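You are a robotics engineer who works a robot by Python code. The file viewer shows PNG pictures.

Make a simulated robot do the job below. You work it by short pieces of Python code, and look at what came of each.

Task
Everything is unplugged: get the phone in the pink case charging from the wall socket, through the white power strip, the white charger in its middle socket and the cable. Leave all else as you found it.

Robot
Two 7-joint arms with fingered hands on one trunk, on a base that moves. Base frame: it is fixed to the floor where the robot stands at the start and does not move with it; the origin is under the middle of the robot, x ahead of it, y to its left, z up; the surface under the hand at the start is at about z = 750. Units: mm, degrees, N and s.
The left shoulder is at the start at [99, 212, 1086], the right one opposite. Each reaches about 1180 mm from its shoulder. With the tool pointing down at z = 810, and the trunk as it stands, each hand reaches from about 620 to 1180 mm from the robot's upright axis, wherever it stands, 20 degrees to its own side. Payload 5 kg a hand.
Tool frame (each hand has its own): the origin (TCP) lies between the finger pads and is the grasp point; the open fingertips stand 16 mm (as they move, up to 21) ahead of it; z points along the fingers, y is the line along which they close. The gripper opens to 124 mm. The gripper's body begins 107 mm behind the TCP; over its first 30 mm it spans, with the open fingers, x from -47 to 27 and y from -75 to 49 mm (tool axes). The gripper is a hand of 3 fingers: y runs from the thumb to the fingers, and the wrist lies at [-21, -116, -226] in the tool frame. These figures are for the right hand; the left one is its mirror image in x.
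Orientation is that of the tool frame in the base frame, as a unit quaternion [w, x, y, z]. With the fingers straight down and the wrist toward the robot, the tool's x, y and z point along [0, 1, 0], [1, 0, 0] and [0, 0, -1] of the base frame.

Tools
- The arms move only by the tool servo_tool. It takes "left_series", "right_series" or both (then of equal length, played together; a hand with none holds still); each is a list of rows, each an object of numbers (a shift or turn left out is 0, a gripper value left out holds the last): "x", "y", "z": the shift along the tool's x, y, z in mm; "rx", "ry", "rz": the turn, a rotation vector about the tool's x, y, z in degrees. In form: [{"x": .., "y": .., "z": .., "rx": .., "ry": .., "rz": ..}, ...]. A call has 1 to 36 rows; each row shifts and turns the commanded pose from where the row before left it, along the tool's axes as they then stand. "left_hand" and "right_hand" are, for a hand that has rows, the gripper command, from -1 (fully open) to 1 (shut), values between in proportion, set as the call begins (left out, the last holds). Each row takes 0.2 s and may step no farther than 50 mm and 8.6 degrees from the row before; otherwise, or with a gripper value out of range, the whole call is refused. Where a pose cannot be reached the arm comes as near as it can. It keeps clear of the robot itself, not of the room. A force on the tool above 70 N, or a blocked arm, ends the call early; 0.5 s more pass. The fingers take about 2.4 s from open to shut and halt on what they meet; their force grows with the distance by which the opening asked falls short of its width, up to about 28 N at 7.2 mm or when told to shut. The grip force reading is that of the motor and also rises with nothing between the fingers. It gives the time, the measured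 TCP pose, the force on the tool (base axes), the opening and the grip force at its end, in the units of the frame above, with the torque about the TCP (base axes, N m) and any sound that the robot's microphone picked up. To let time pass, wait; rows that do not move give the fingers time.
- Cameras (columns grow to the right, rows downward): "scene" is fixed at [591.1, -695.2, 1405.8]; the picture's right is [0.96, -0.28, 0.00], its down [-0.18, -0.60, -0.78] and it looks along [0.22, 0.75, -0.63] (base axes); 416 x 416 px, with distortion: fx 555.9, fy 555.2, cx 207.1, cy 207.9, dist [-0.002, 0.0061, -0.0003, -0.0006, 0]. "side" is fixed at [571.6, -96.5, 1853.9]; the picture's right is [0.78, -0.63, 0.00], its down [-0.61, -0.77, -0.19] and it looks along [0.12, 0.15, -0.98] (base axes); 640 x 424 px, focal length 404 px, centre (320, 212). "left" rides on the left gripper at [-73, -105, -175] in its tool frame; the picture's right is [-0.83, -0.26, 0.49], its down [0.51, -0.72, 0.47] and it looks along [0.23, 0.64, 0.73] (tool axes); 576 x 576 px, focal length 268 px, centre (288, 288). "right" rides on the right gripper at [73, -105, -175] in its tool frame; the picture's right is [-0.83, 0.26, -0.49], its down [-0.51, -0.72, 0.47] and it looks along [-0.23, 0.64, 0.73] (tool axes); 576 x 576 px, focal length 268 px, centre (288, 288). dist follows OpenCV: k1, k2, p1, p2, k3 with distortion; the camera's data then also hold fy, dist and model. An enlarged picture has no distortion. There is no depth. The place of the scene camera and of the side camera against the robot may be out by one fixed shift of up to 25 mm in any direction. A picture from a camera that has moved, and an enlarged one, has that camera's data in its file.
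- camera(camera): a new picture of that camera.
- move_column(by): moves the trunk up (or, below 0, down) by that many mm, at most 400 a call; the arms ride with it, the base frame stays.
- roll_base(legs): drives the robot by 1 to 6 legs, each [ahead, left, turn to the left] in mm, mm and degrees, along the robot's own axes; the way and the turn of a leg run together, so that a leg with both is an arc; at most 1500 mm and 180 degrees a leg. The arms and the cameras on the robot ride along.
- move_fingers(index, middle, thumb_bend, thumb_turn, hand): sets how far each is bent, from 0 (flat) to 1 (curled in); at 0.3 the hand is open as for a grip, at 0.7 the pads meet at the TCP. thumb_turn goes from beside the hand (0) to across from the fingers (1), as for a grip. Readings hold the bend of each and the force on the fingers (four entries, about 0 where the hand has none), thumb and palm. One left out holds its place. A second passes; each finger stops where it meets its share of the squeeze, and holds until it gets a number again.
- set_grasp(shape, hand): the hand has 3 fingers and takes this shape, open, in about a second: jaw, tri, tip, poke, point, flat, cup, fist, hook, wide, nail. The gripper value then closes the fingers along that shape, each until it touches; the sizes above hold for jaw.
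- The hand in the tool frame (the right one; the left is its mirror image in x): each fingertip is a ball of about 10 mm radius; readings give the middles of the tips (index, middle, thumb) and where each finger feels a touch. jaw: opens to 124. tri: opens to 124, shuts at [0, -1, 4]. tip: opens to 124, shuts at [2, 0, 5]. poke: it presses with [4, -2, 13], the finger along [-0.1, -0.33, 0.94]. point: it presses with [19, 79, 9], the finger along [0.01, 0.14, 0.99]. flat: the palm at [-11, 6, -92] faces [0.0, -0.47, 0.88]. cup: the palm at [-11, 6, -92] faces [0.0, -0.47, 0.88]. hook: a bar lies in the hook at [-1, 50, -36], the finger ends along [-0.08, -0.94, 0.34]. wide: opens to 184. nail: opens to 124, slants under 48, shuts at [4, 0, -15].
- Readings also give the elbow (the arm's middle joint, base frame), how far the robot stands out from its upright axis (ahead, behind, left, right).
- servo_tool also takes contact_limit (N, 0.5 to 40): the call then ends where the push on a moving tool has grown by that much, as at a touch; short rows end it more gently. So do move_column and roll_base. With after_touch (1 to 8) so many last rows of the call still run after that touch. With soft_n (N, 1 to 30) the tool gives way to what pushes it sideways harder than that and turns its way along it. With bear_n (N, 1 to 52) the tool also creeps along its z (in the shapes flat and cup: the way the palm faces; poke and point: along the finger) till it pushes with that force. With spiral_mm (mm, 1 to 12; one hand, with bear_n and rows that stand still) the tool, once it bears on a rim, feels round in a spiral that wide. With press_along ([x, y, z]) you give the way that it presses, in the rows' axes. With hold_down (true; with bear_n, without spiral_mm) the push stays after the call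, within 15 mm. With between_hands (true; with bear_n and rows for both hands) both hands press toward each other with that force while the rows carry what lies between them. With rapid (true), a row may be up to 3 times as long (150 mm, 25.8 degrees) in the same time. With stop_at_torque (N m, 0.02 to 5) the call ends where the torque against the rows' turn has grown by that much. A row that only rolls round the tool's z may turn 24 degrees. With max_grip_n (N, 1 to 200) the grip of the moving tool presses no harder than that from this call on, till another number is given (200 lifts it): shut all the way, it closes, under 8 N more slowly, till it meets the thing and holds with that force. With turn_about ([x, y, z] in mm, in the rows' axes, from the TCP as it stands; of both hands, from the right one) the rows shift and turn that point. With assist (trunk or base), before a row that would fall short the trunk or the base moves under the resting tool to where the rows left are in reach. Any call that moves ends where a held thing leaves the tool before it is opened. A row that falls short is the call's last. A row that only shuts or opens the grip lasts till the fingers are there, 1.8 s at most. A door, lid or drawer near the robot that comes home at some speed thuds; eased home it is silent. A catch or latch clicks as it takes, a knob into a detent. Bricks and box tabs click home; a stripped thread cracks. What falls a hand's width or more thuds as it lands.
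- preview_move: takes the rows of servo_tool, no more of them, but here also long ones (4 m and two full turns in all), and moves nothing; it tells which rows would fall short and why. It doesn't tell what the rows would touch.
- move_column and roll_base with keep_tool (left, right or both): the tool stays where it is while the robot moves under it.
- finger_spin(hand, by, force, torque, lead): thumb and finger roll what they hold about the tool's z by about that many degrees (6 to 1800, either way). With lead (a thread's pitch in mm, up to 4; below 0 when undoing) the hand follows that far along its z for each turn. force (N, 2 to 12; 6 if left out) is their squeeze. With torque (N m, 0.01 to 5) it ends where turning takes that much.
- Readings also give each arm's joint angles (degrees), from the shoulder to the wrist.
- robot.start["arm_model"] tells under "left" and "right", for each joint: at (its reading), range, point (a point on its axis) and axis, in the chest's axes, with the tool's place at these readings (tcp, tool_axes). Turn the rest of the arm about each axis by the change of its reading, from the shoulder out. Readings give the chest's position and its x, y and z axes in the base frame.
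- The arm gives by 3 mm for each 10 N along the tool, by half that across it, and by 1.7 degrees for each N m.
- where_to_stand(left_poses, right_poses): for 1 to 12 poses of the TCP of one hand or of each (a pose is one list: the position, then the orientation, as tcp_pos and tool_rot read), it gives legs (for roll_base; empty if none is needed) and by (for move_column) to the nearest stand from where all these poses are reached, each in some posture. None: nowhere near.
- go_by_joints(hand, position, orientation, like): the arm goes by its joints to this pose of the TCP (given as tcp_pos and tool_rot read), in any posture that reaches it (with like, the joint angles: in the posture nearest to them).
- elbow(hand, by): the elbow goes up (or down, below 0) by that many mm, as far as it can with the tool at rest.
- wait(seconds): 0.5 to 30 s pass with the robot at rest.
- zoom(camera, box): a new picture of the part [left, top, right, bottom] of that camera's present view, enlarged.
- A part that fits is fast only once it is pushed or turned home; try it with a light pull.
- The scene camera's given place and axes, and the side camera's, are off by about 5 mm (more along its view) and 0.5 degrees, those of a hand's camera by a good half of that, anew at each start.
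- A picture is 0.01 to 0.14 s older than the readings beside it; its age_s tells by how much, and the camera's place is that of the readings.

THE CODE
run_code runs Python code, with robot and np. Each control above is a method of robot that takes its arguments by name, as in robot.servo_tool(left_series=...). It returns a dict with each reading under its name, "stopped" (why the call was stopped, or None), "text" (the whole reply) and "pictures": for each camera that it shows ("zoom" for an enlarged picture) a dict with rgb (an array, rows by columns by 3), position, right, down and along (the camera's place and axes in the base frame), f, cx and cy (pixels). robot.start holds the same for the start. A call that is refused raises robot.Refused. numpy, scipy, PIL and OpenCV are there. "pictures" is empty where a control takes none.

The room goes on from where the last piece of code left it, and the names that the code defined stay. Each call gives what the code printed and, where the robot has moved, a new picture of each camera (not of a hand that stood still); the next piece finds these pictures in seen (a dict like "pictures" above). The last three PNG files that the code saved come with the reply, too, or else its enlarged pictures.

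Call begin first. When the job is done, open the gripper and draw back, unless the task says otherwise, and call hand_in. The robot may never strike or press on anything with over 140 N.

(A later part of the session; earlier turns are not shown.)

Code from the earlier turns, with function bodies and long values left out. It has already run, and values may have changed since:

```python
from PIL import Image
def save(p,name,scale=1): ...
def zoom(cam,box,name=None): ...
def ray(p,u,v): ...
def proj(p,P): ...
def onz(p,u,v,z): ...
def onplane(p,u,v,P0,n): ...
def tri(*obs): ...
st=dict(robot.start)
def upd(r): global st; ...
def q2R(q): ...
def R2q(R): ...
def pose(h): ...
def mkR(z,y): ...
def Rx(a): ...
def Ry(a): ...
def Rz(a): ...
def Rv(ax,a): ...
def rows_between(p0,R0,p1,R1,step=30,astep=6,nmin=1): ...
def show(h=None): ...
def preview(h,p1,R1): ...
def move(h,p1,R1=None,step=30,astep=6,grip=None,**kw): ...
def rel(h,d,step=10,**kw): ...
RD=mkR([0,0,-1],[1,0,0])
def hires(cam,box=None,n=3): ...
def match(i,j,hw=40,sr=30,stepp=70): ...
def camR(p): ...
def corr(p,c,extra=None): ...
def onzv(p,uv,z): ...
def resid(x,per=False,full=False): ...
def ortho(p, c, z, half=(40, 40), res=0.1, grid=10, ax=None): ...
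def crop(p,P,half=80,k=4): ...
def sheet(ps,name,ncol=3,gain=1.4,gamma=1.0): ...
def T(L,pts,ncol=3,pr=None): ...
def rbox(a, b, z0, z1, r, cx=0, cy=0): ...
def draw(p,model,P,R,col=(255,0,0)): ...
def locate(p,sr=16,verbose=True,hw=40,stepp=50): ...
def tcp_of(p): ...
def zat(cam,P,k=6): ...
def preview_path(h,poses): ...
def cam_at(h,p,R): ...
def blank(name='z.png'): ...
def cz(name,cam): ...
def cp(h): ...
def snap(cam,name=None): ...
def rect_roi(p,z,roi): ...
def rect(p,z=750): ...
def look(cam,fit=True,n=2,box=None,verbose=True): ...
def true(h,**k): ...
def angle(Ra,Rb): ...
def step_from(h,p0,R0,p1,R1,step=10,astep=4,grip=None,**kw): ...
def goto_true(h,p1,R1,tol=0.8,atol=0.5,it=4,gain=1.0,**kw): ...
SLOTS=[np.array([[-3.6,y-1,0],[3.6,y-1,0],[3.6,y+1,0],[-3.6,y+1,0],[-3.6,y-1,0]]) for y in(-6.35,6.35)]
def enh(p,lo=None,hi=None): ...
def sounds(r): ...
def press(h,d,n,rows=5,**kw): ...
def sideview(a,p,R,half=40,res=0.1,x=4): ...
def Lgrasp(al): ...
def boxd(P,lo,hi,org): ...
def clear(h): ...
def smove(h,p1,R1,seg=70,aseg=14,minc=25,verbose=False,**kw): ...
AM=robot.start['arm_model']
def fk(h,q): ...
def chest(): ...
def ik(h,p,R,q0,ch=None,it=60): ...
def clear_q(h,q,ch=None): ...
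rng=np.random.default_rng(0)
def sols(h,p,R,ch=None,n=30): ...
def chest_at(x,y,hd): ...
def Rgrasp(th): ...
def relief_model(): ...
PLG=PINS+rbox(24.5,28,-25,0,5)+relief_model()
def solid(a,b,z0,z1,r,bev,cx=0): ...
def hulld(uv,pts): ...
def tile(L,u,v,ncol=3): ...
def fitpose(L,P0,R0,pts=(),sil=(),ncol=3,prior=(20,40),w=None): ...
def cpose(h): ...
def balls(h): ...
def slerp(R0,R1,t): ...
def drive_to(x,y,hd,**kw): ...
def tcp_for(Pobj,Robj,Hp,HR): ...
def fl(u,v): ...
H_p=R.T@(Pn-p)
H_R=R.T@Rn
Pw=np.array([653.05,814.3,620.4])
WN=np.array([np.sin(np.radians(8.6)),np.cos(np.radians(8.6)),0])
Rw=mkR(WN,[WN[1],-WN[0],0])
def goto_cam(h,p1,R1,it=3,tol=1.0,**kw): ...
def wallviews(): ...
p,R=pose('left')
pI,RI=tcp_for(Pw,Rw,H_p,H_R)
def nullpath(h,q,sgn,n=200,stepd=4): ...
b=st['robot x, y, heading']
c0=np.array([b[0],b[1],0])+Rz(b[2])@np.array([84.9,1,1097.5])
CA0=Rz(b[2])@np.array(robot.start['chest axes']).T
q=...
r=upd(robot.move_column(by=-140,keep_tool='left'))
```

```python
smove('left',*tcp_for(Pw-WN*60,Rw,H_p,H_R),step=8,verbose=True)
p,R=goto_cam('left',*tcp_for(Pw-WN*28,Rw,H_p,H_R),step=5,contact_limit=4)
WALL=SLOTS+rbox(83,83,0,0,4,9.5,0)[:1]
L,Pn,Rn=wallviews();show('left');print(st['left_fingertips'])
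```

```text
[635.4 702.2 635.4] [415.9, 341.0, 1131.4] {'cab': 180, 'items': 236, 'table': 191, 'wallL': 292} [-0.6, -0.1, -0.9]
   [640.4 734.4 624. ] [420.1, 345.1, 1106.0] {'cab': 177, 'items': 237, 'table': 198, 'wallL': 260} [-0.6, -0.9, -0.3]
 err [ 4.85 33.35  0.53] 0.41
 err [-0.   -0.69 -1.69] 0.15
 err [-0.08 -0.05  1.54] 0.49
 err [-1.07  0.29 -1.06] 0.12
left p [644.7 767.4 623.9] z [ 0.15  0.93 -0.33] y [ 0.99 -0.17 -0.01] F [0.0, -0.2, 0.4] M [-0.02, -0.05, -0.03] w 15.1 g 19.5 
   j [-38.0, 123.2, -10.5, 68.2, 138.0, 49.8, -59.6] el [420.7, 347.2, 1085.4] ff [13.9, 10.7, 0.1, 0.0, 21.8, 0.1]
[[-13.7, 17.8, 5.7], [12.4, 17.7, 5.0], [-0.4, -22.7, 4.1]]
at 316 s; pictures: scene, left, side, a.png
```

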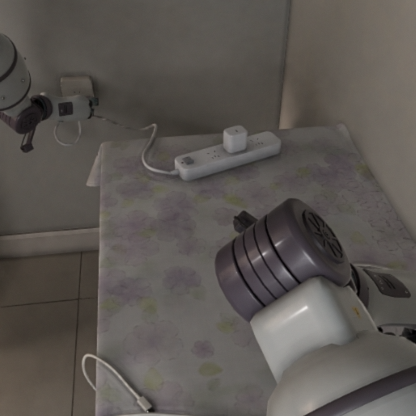

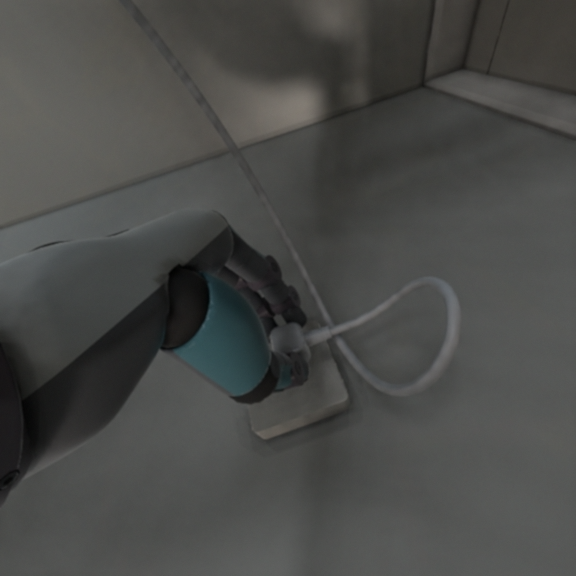

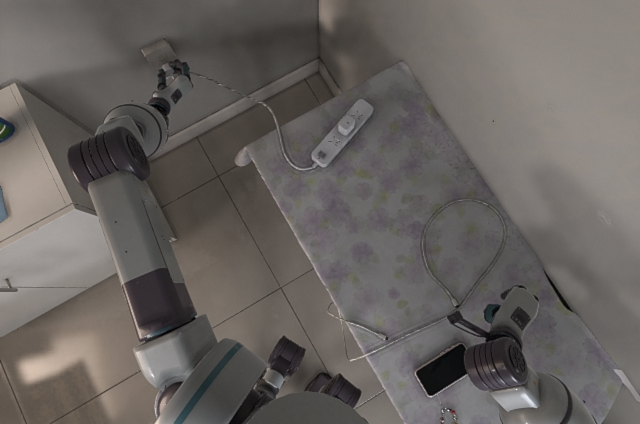

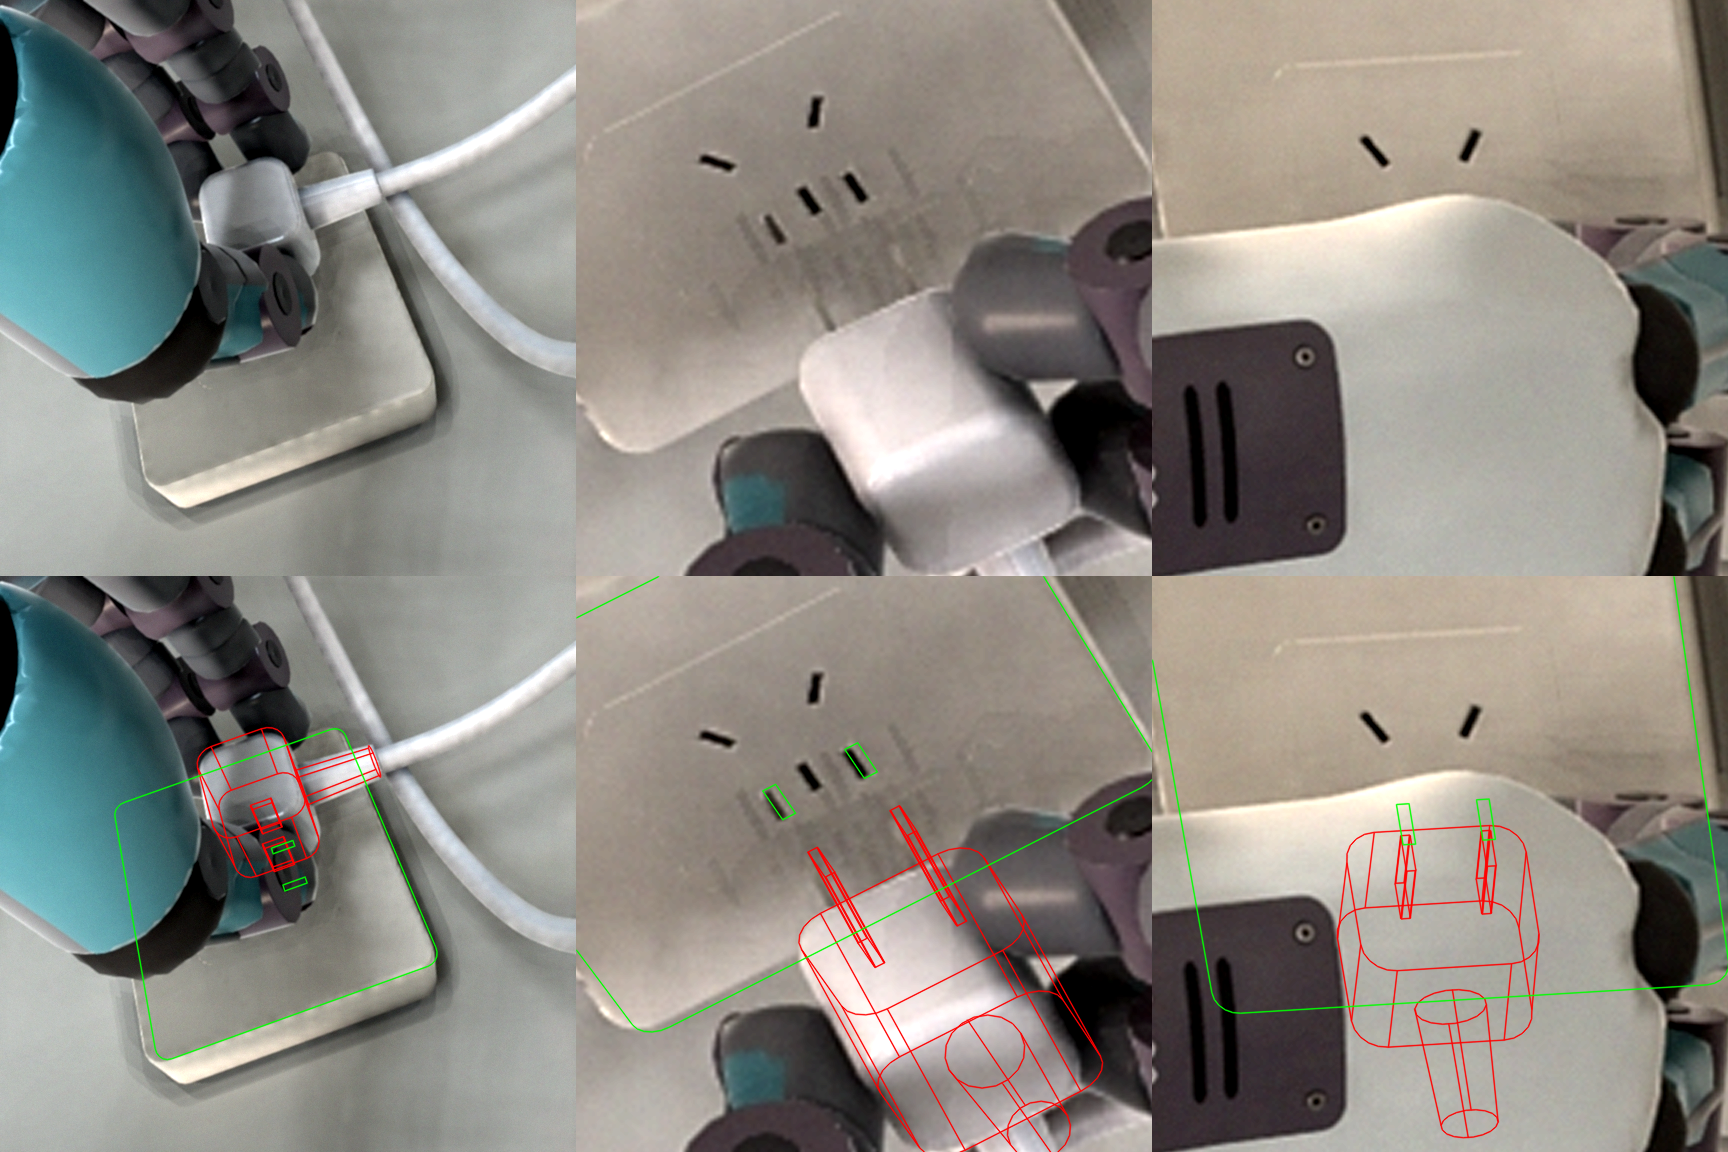

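```python
def plugerr():
    p,R=cpose('left');return Rw.T@(p+R@H_p-Pw)
r=rel('left',WN*9+[0,0,-0.8],step=1.5,contact_limit=3);print(plugerr())
L,Pn,Rn=wallviews();Image.open('a.png').save('b.png')
r=rel('left',WN*8,step=0.8,contact_limit=3);upd(robot.wait(seconds=0.5));print(plugerr(),st['left_mean force'])
L,Pn,Rn=wallviews();show('left');print(st['left_fingertips'])
```

```text
[ -0.7    1.09 -19.42]
STOPPED stopped in row 7 (left hand): the force on the tool changed by as much as was asked; the commanded pose now lies on the row's line, as far along as the tool got
MISS left 6.8 0.0
[ -1.07   1.28 -18.24] [-0.03, -1.24, -0.23]
left p [648.  777.7 622.6] z [ 0.15  0.93 -0.33] y [ 0.99 -0.17 -0.01] F [0.4, -0.6, -1.1] M [-0.02, -0.02, 0.0] w 16.4 g 19.5 
   j [-40.1, 123.3, -9.2, 65.3, 137.2, 48.7, -57.9] el [422.5, 347.6, 1075.8] ff [15.0, 10.6, 0.1, 0.0, 22.2, 0.0]
[[-13.0, 17.7, 4.9], [12.4, 17.7, 5.0], [-0.4, -22.7, 4.1]]
at 320 s; pictures: scene, left, side, b.png, a.png
```

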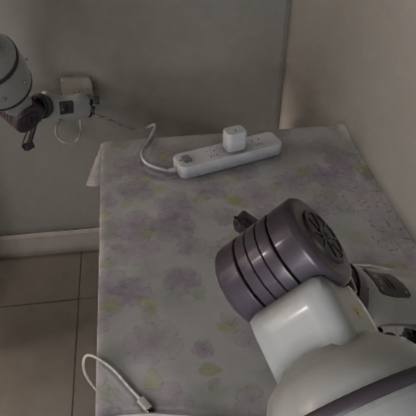

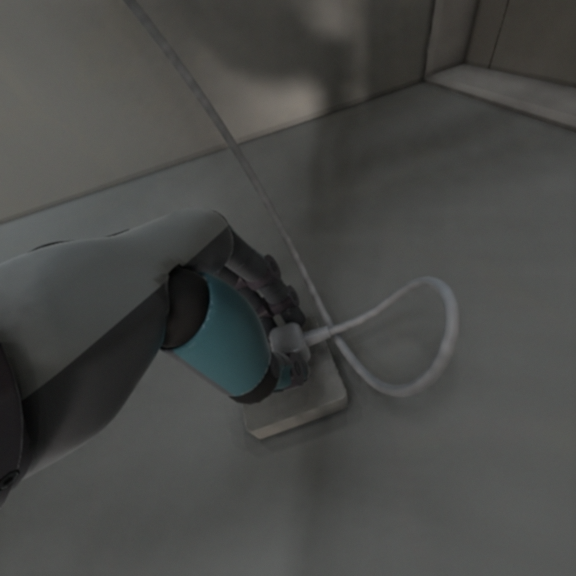

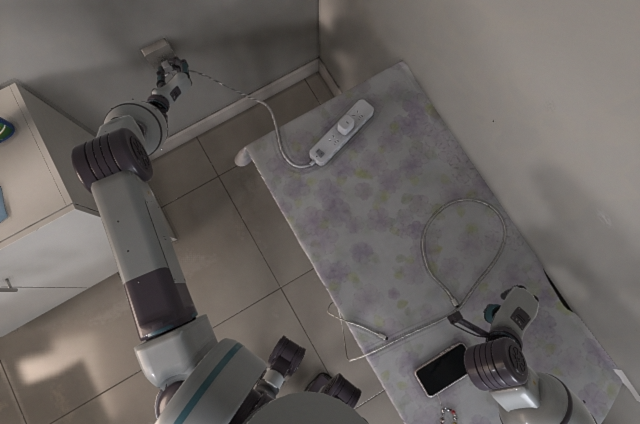

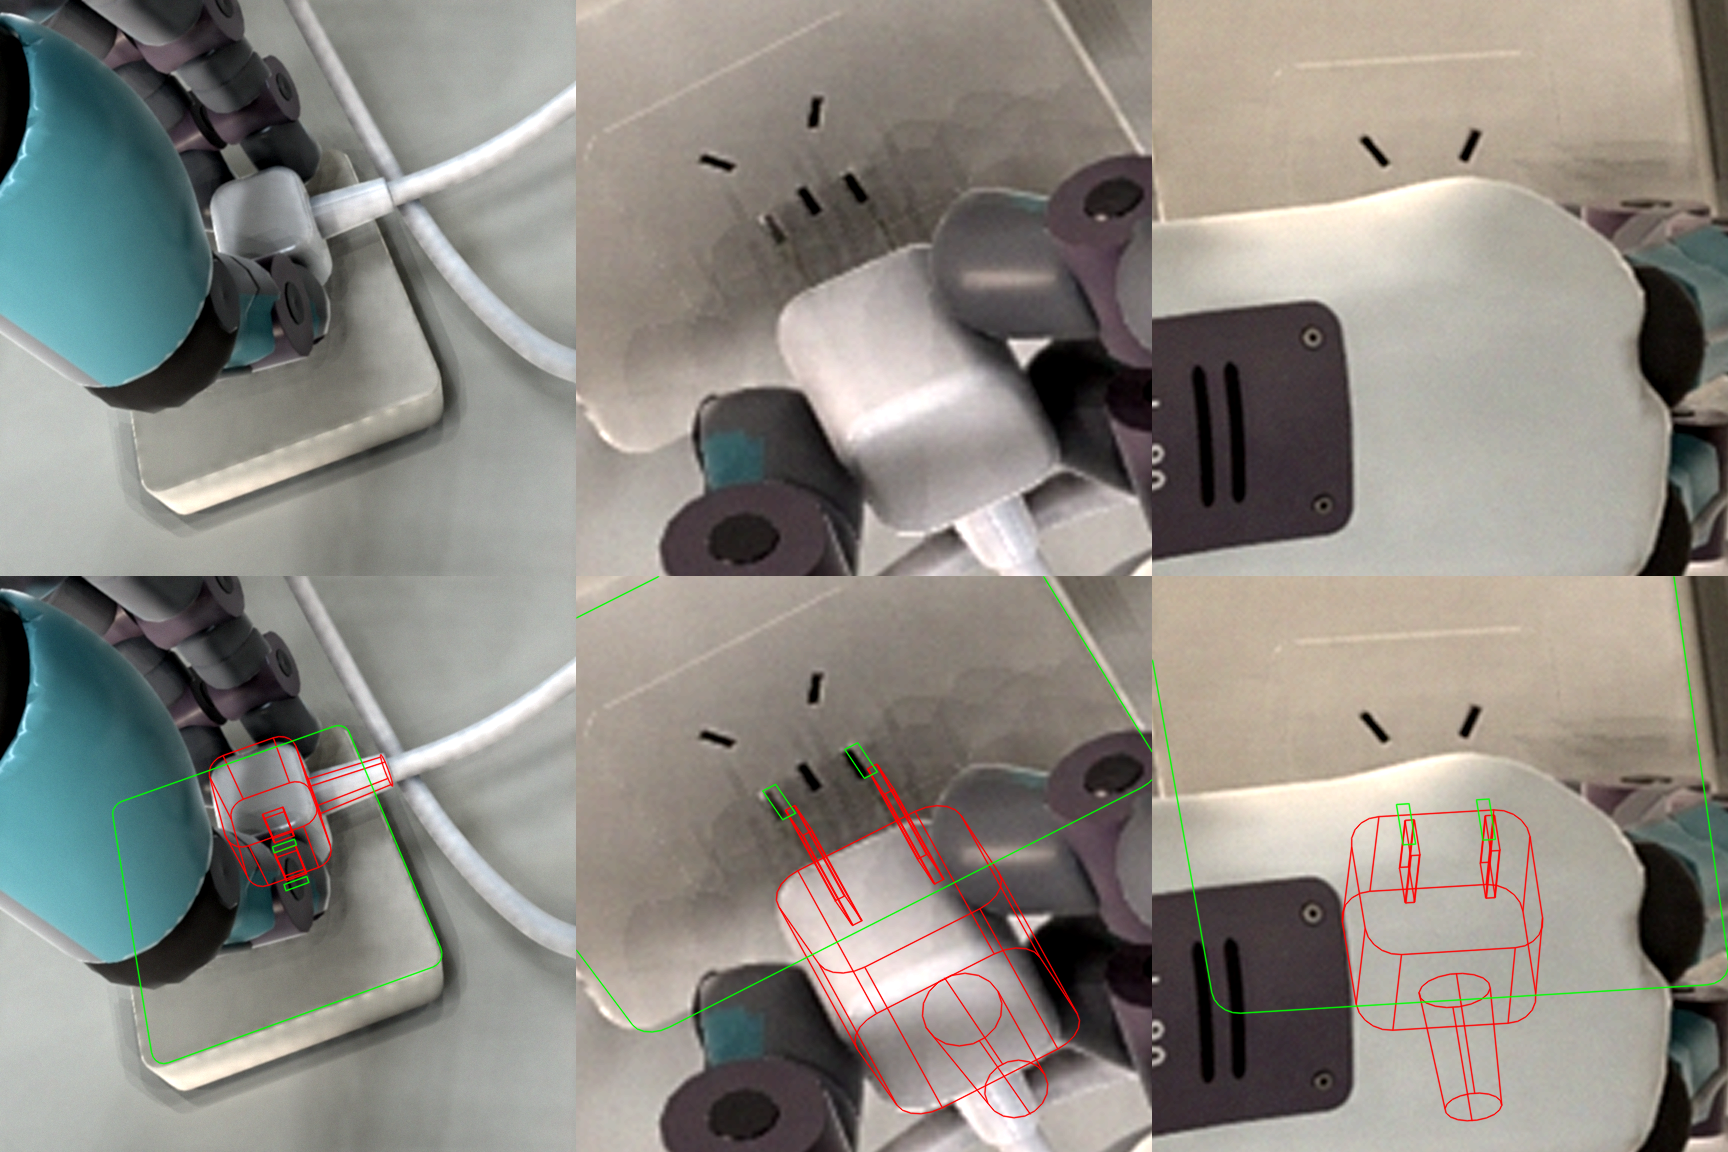

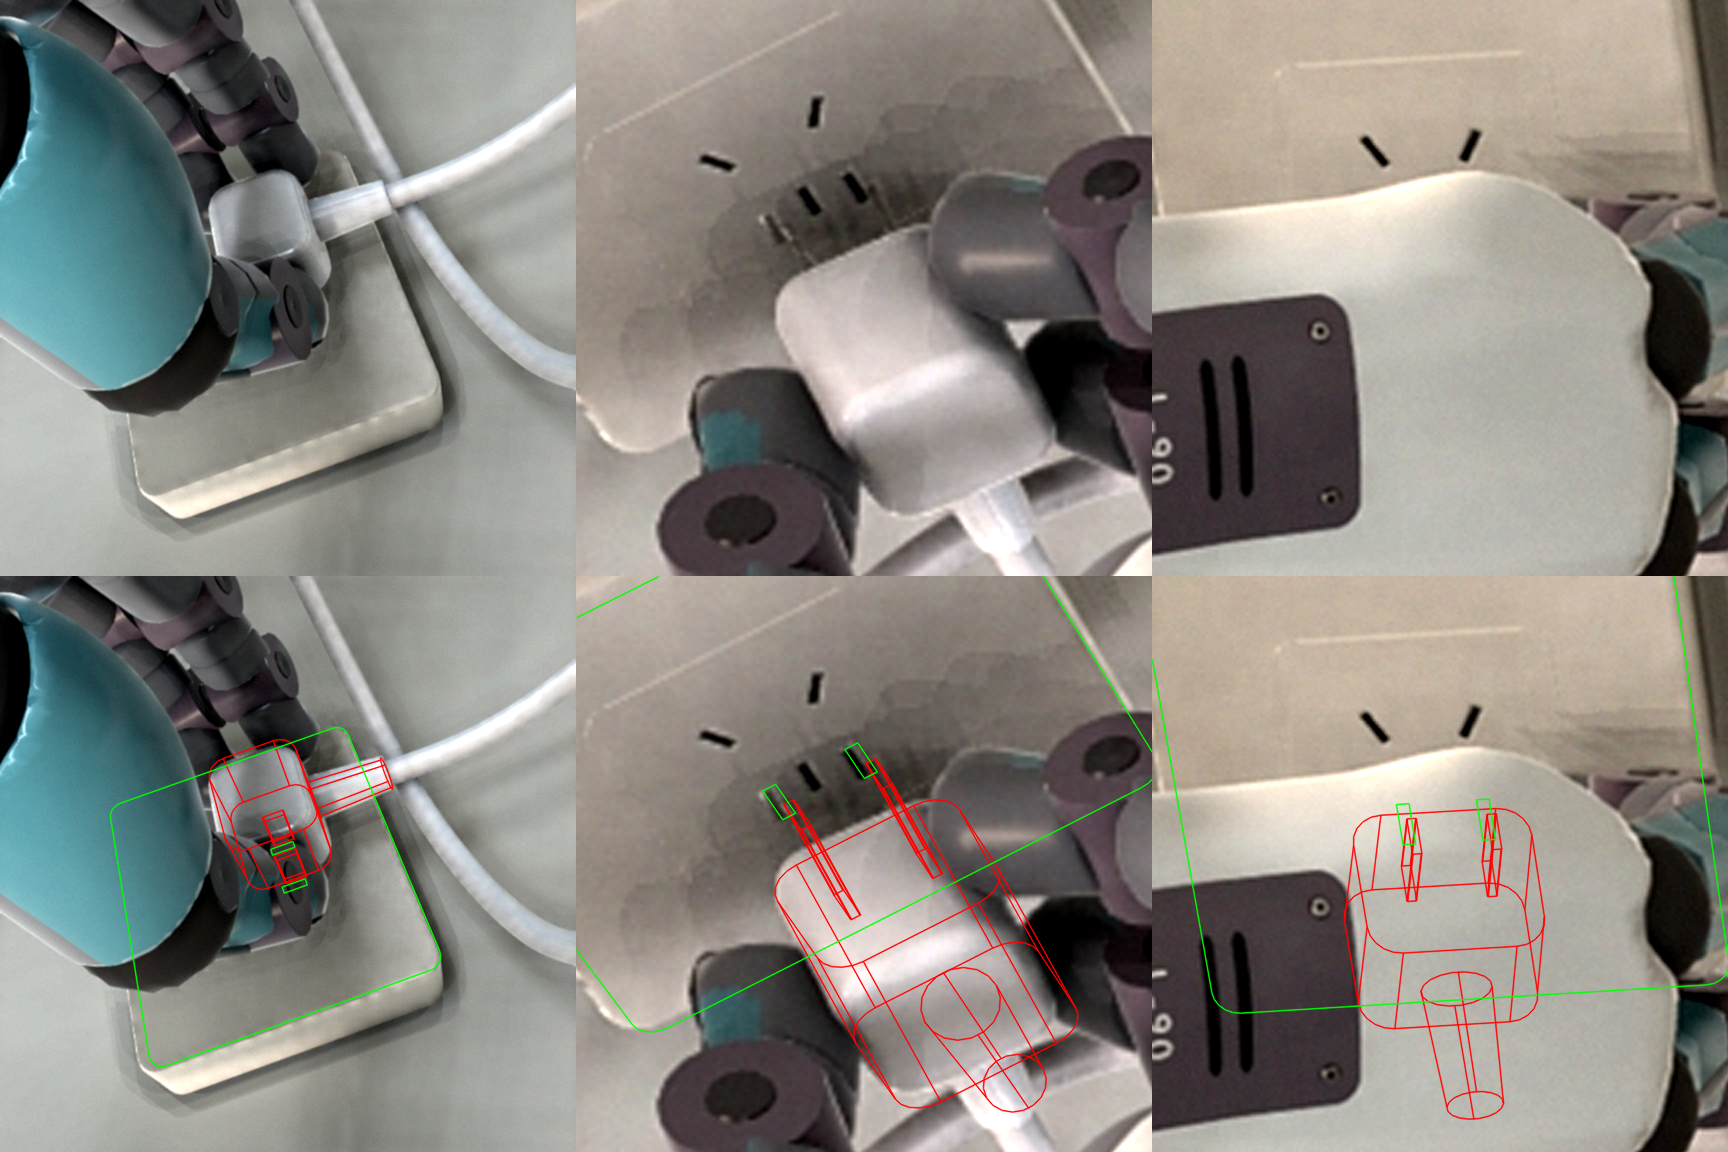

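```python
def sidez(P,half=48,k=6): return enh(crop(zat('side',P,k=6),P,half=half,k=k))
ims=[sidez(Pw-WN*4)]
rel('left',-WN*2,step=2);rel('left',Rw@[0.2,-1.6,0],step=1);upd(robot.wait(seconds=0.5));print(plugerr());ims.append(sidez(Pw-WN*4))
r=rel('left',WN*7,step=0.7,contact_limit=3.5);upd(robot.wait(seconds=0.5));print(plugerr(),st['left_mean force']);ims.append(sidez(Pw-WN*4))
sheet(ims,'a.png',gain=1)
```

```text
[  0.07  -0.15 -19.1 ]
STOPPED stopped in row 6 (left hand): the force on the tool changed by as much as was asked; the commanded pose now lies on the row's line, as far along as the tool got
MISS left 6.9 0.0
[ -0.92   0.26 -18.8 ] [0.36, -1.38, -0.22]
at 324 s; pictures: scene, side, a.png
```

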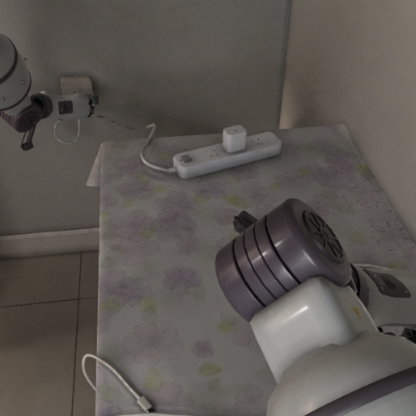

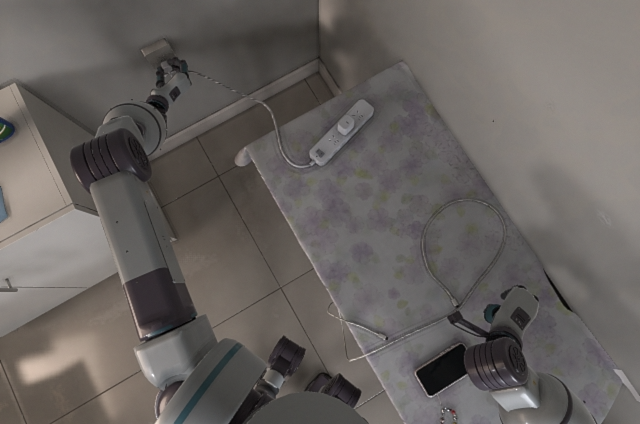

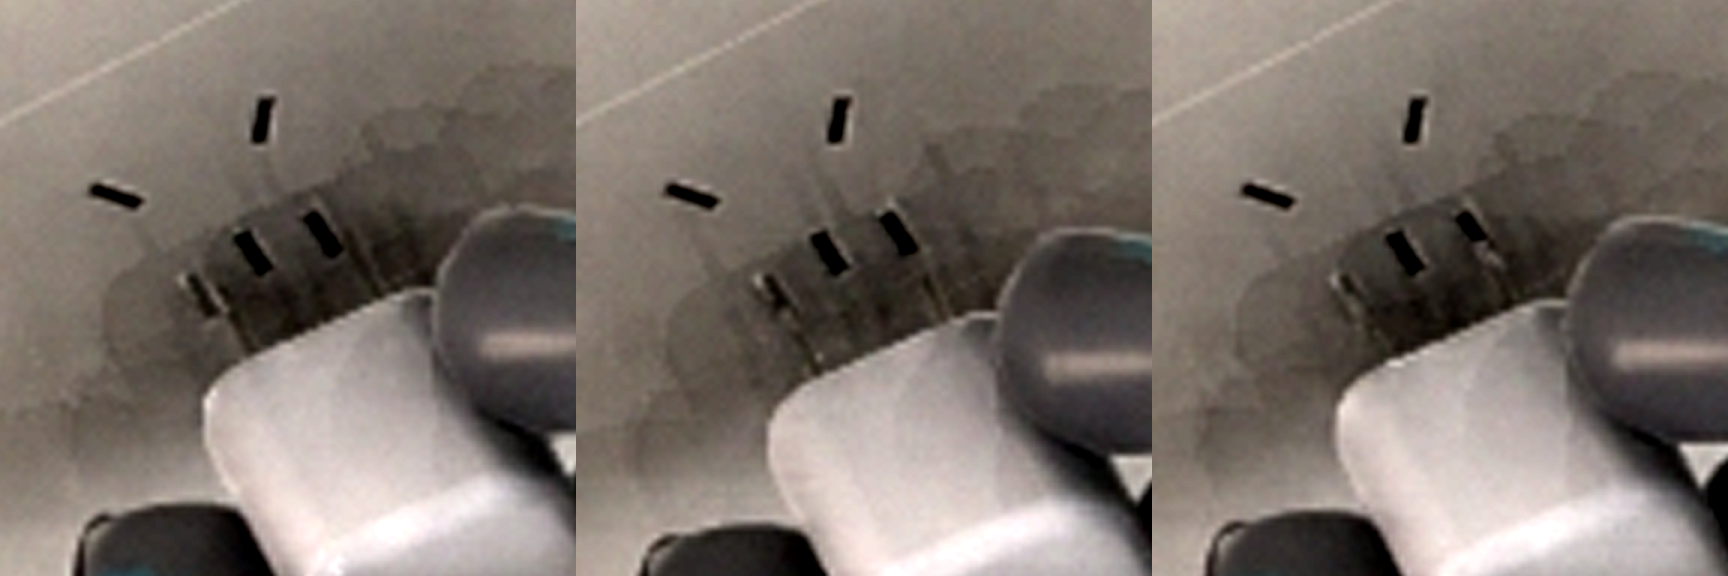

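```python
rel('left',-WN*1+[0,0,1.0],step=1)
r=press('left',WN,12,rows=3,spiral_mm=2.5)
print(r['stopped'],[l for l in r['text'].split('\n') if not l.startswith(('right_','left_','chest','trunk','robot x','stands'))])
print(plugerr(),st.get('left_mean force'),st['left_ft_force'])
L,Pn,Rn=wallviews();show('left');print(st['left_fingertips'])
```

```text
None ['clock: 341.4', "left joints allow a turn about the tool's z of: [80.0, -70.0]", 'the left tool went since the first touch: [0.8, 1.5, 4.3]']
[  3.23  -0.24 -16.51] [-0.1, -5.45, -0.34] [1.9, -3.4, -1.5]
left p [645.9 779.8 627.8] z [ 0.15  0.92 -0.35] y [ 0.99 -0.16  0.02] F [1.9, -3.4, -1.5] M [-0.11, -0.06, -0.08] w 16.1 g 27.9 
   j [-38.3, 121.1, -7.3, 65.6, 134.8, 46.8, -57.6] el [406.4, 347.0, 1081.6] ff [20.3, 13.3, 0.1, 0.0, 28.1, 0.1]
[[-12.5, 19.1, 5.6], [12.8, 17.1, 5.3], [0.8, -22.3, 4.3]]
at 341 s; pictures: scene, left, side, a.png
```

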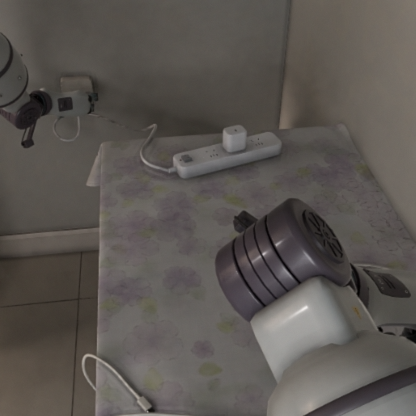

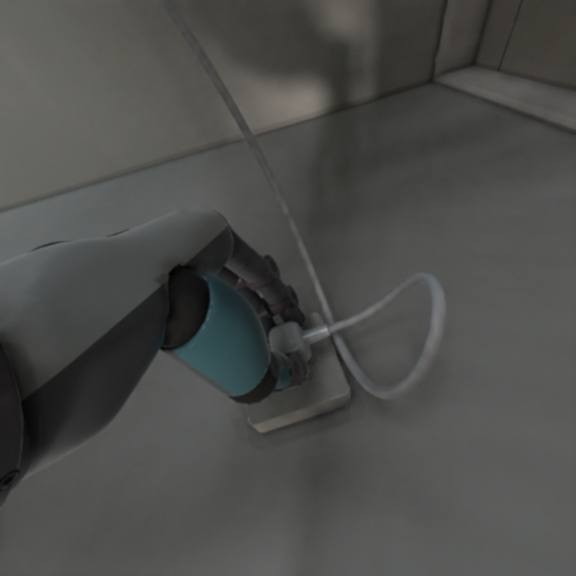

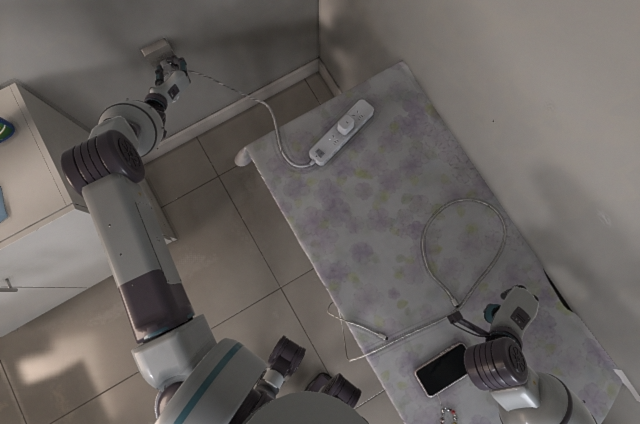

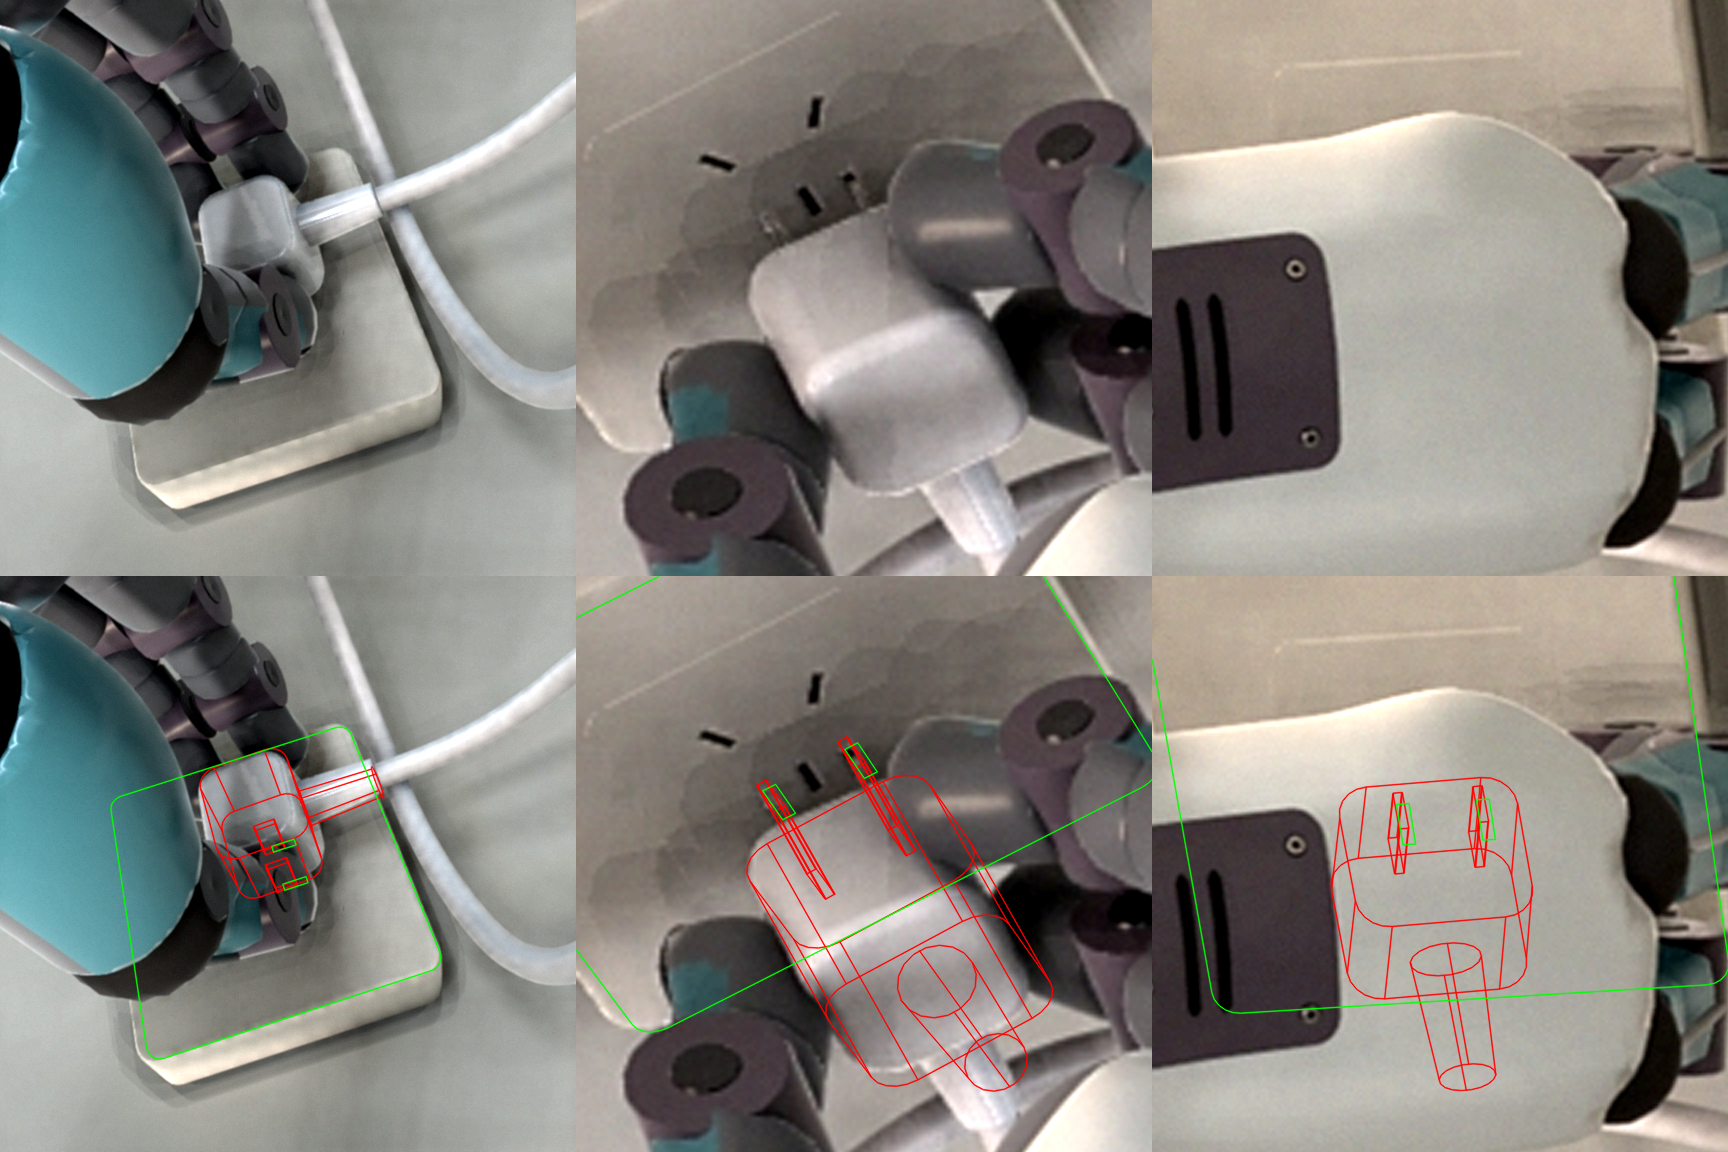

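```python
s_before=sidez(Pw-WN*4)
r=rel('left',-WN*30,step=4);upd(robot.wait(seconds=0.5));print(plugerr(),st['left_mean force'],st['left_fingertips'])
p,R=goto_cam('left',*tcp_for(Pw-WN*55+[0,0,0],Rw,H_p,H_R),step=5,it=2)
p,R=cpose('left');Pn=p+R@H_p;Rn=R@H_R
a2=zat('left',Pn+Rn@[-8,0,-8],k=6);a3=zat('side',Pn,k=6)
L=[enh(crop(a2,Pn+Rn@[-10,0,-12],half=225,k=2)),enh(crop(a3,Pn,half=75,k=6))]
sheet(L+[draw(a,PLG,Pn,Rn) for a in L],'a.png',gain=1,ncol=2)
sheet([s_before,enh(zat('left',Pw,k=3))],'b.png',gain=1)
```

```text
[  6.7   -1.57 -43.97] [0.27, -0.52, -0.63] [[-13.8, 18.3, 5.7], [12.1, 18.5, 5.1], [0.8, -22.3, 4.3]]
 err [ -0.24 -11.16  -7.  ] 1.74
 err [-0.63 -1.    1.16] 0.19
 err [-0.12  1.56 -0.27] 0.16
at 346 s; pictures: scene, left, side, a.png, b.png
```

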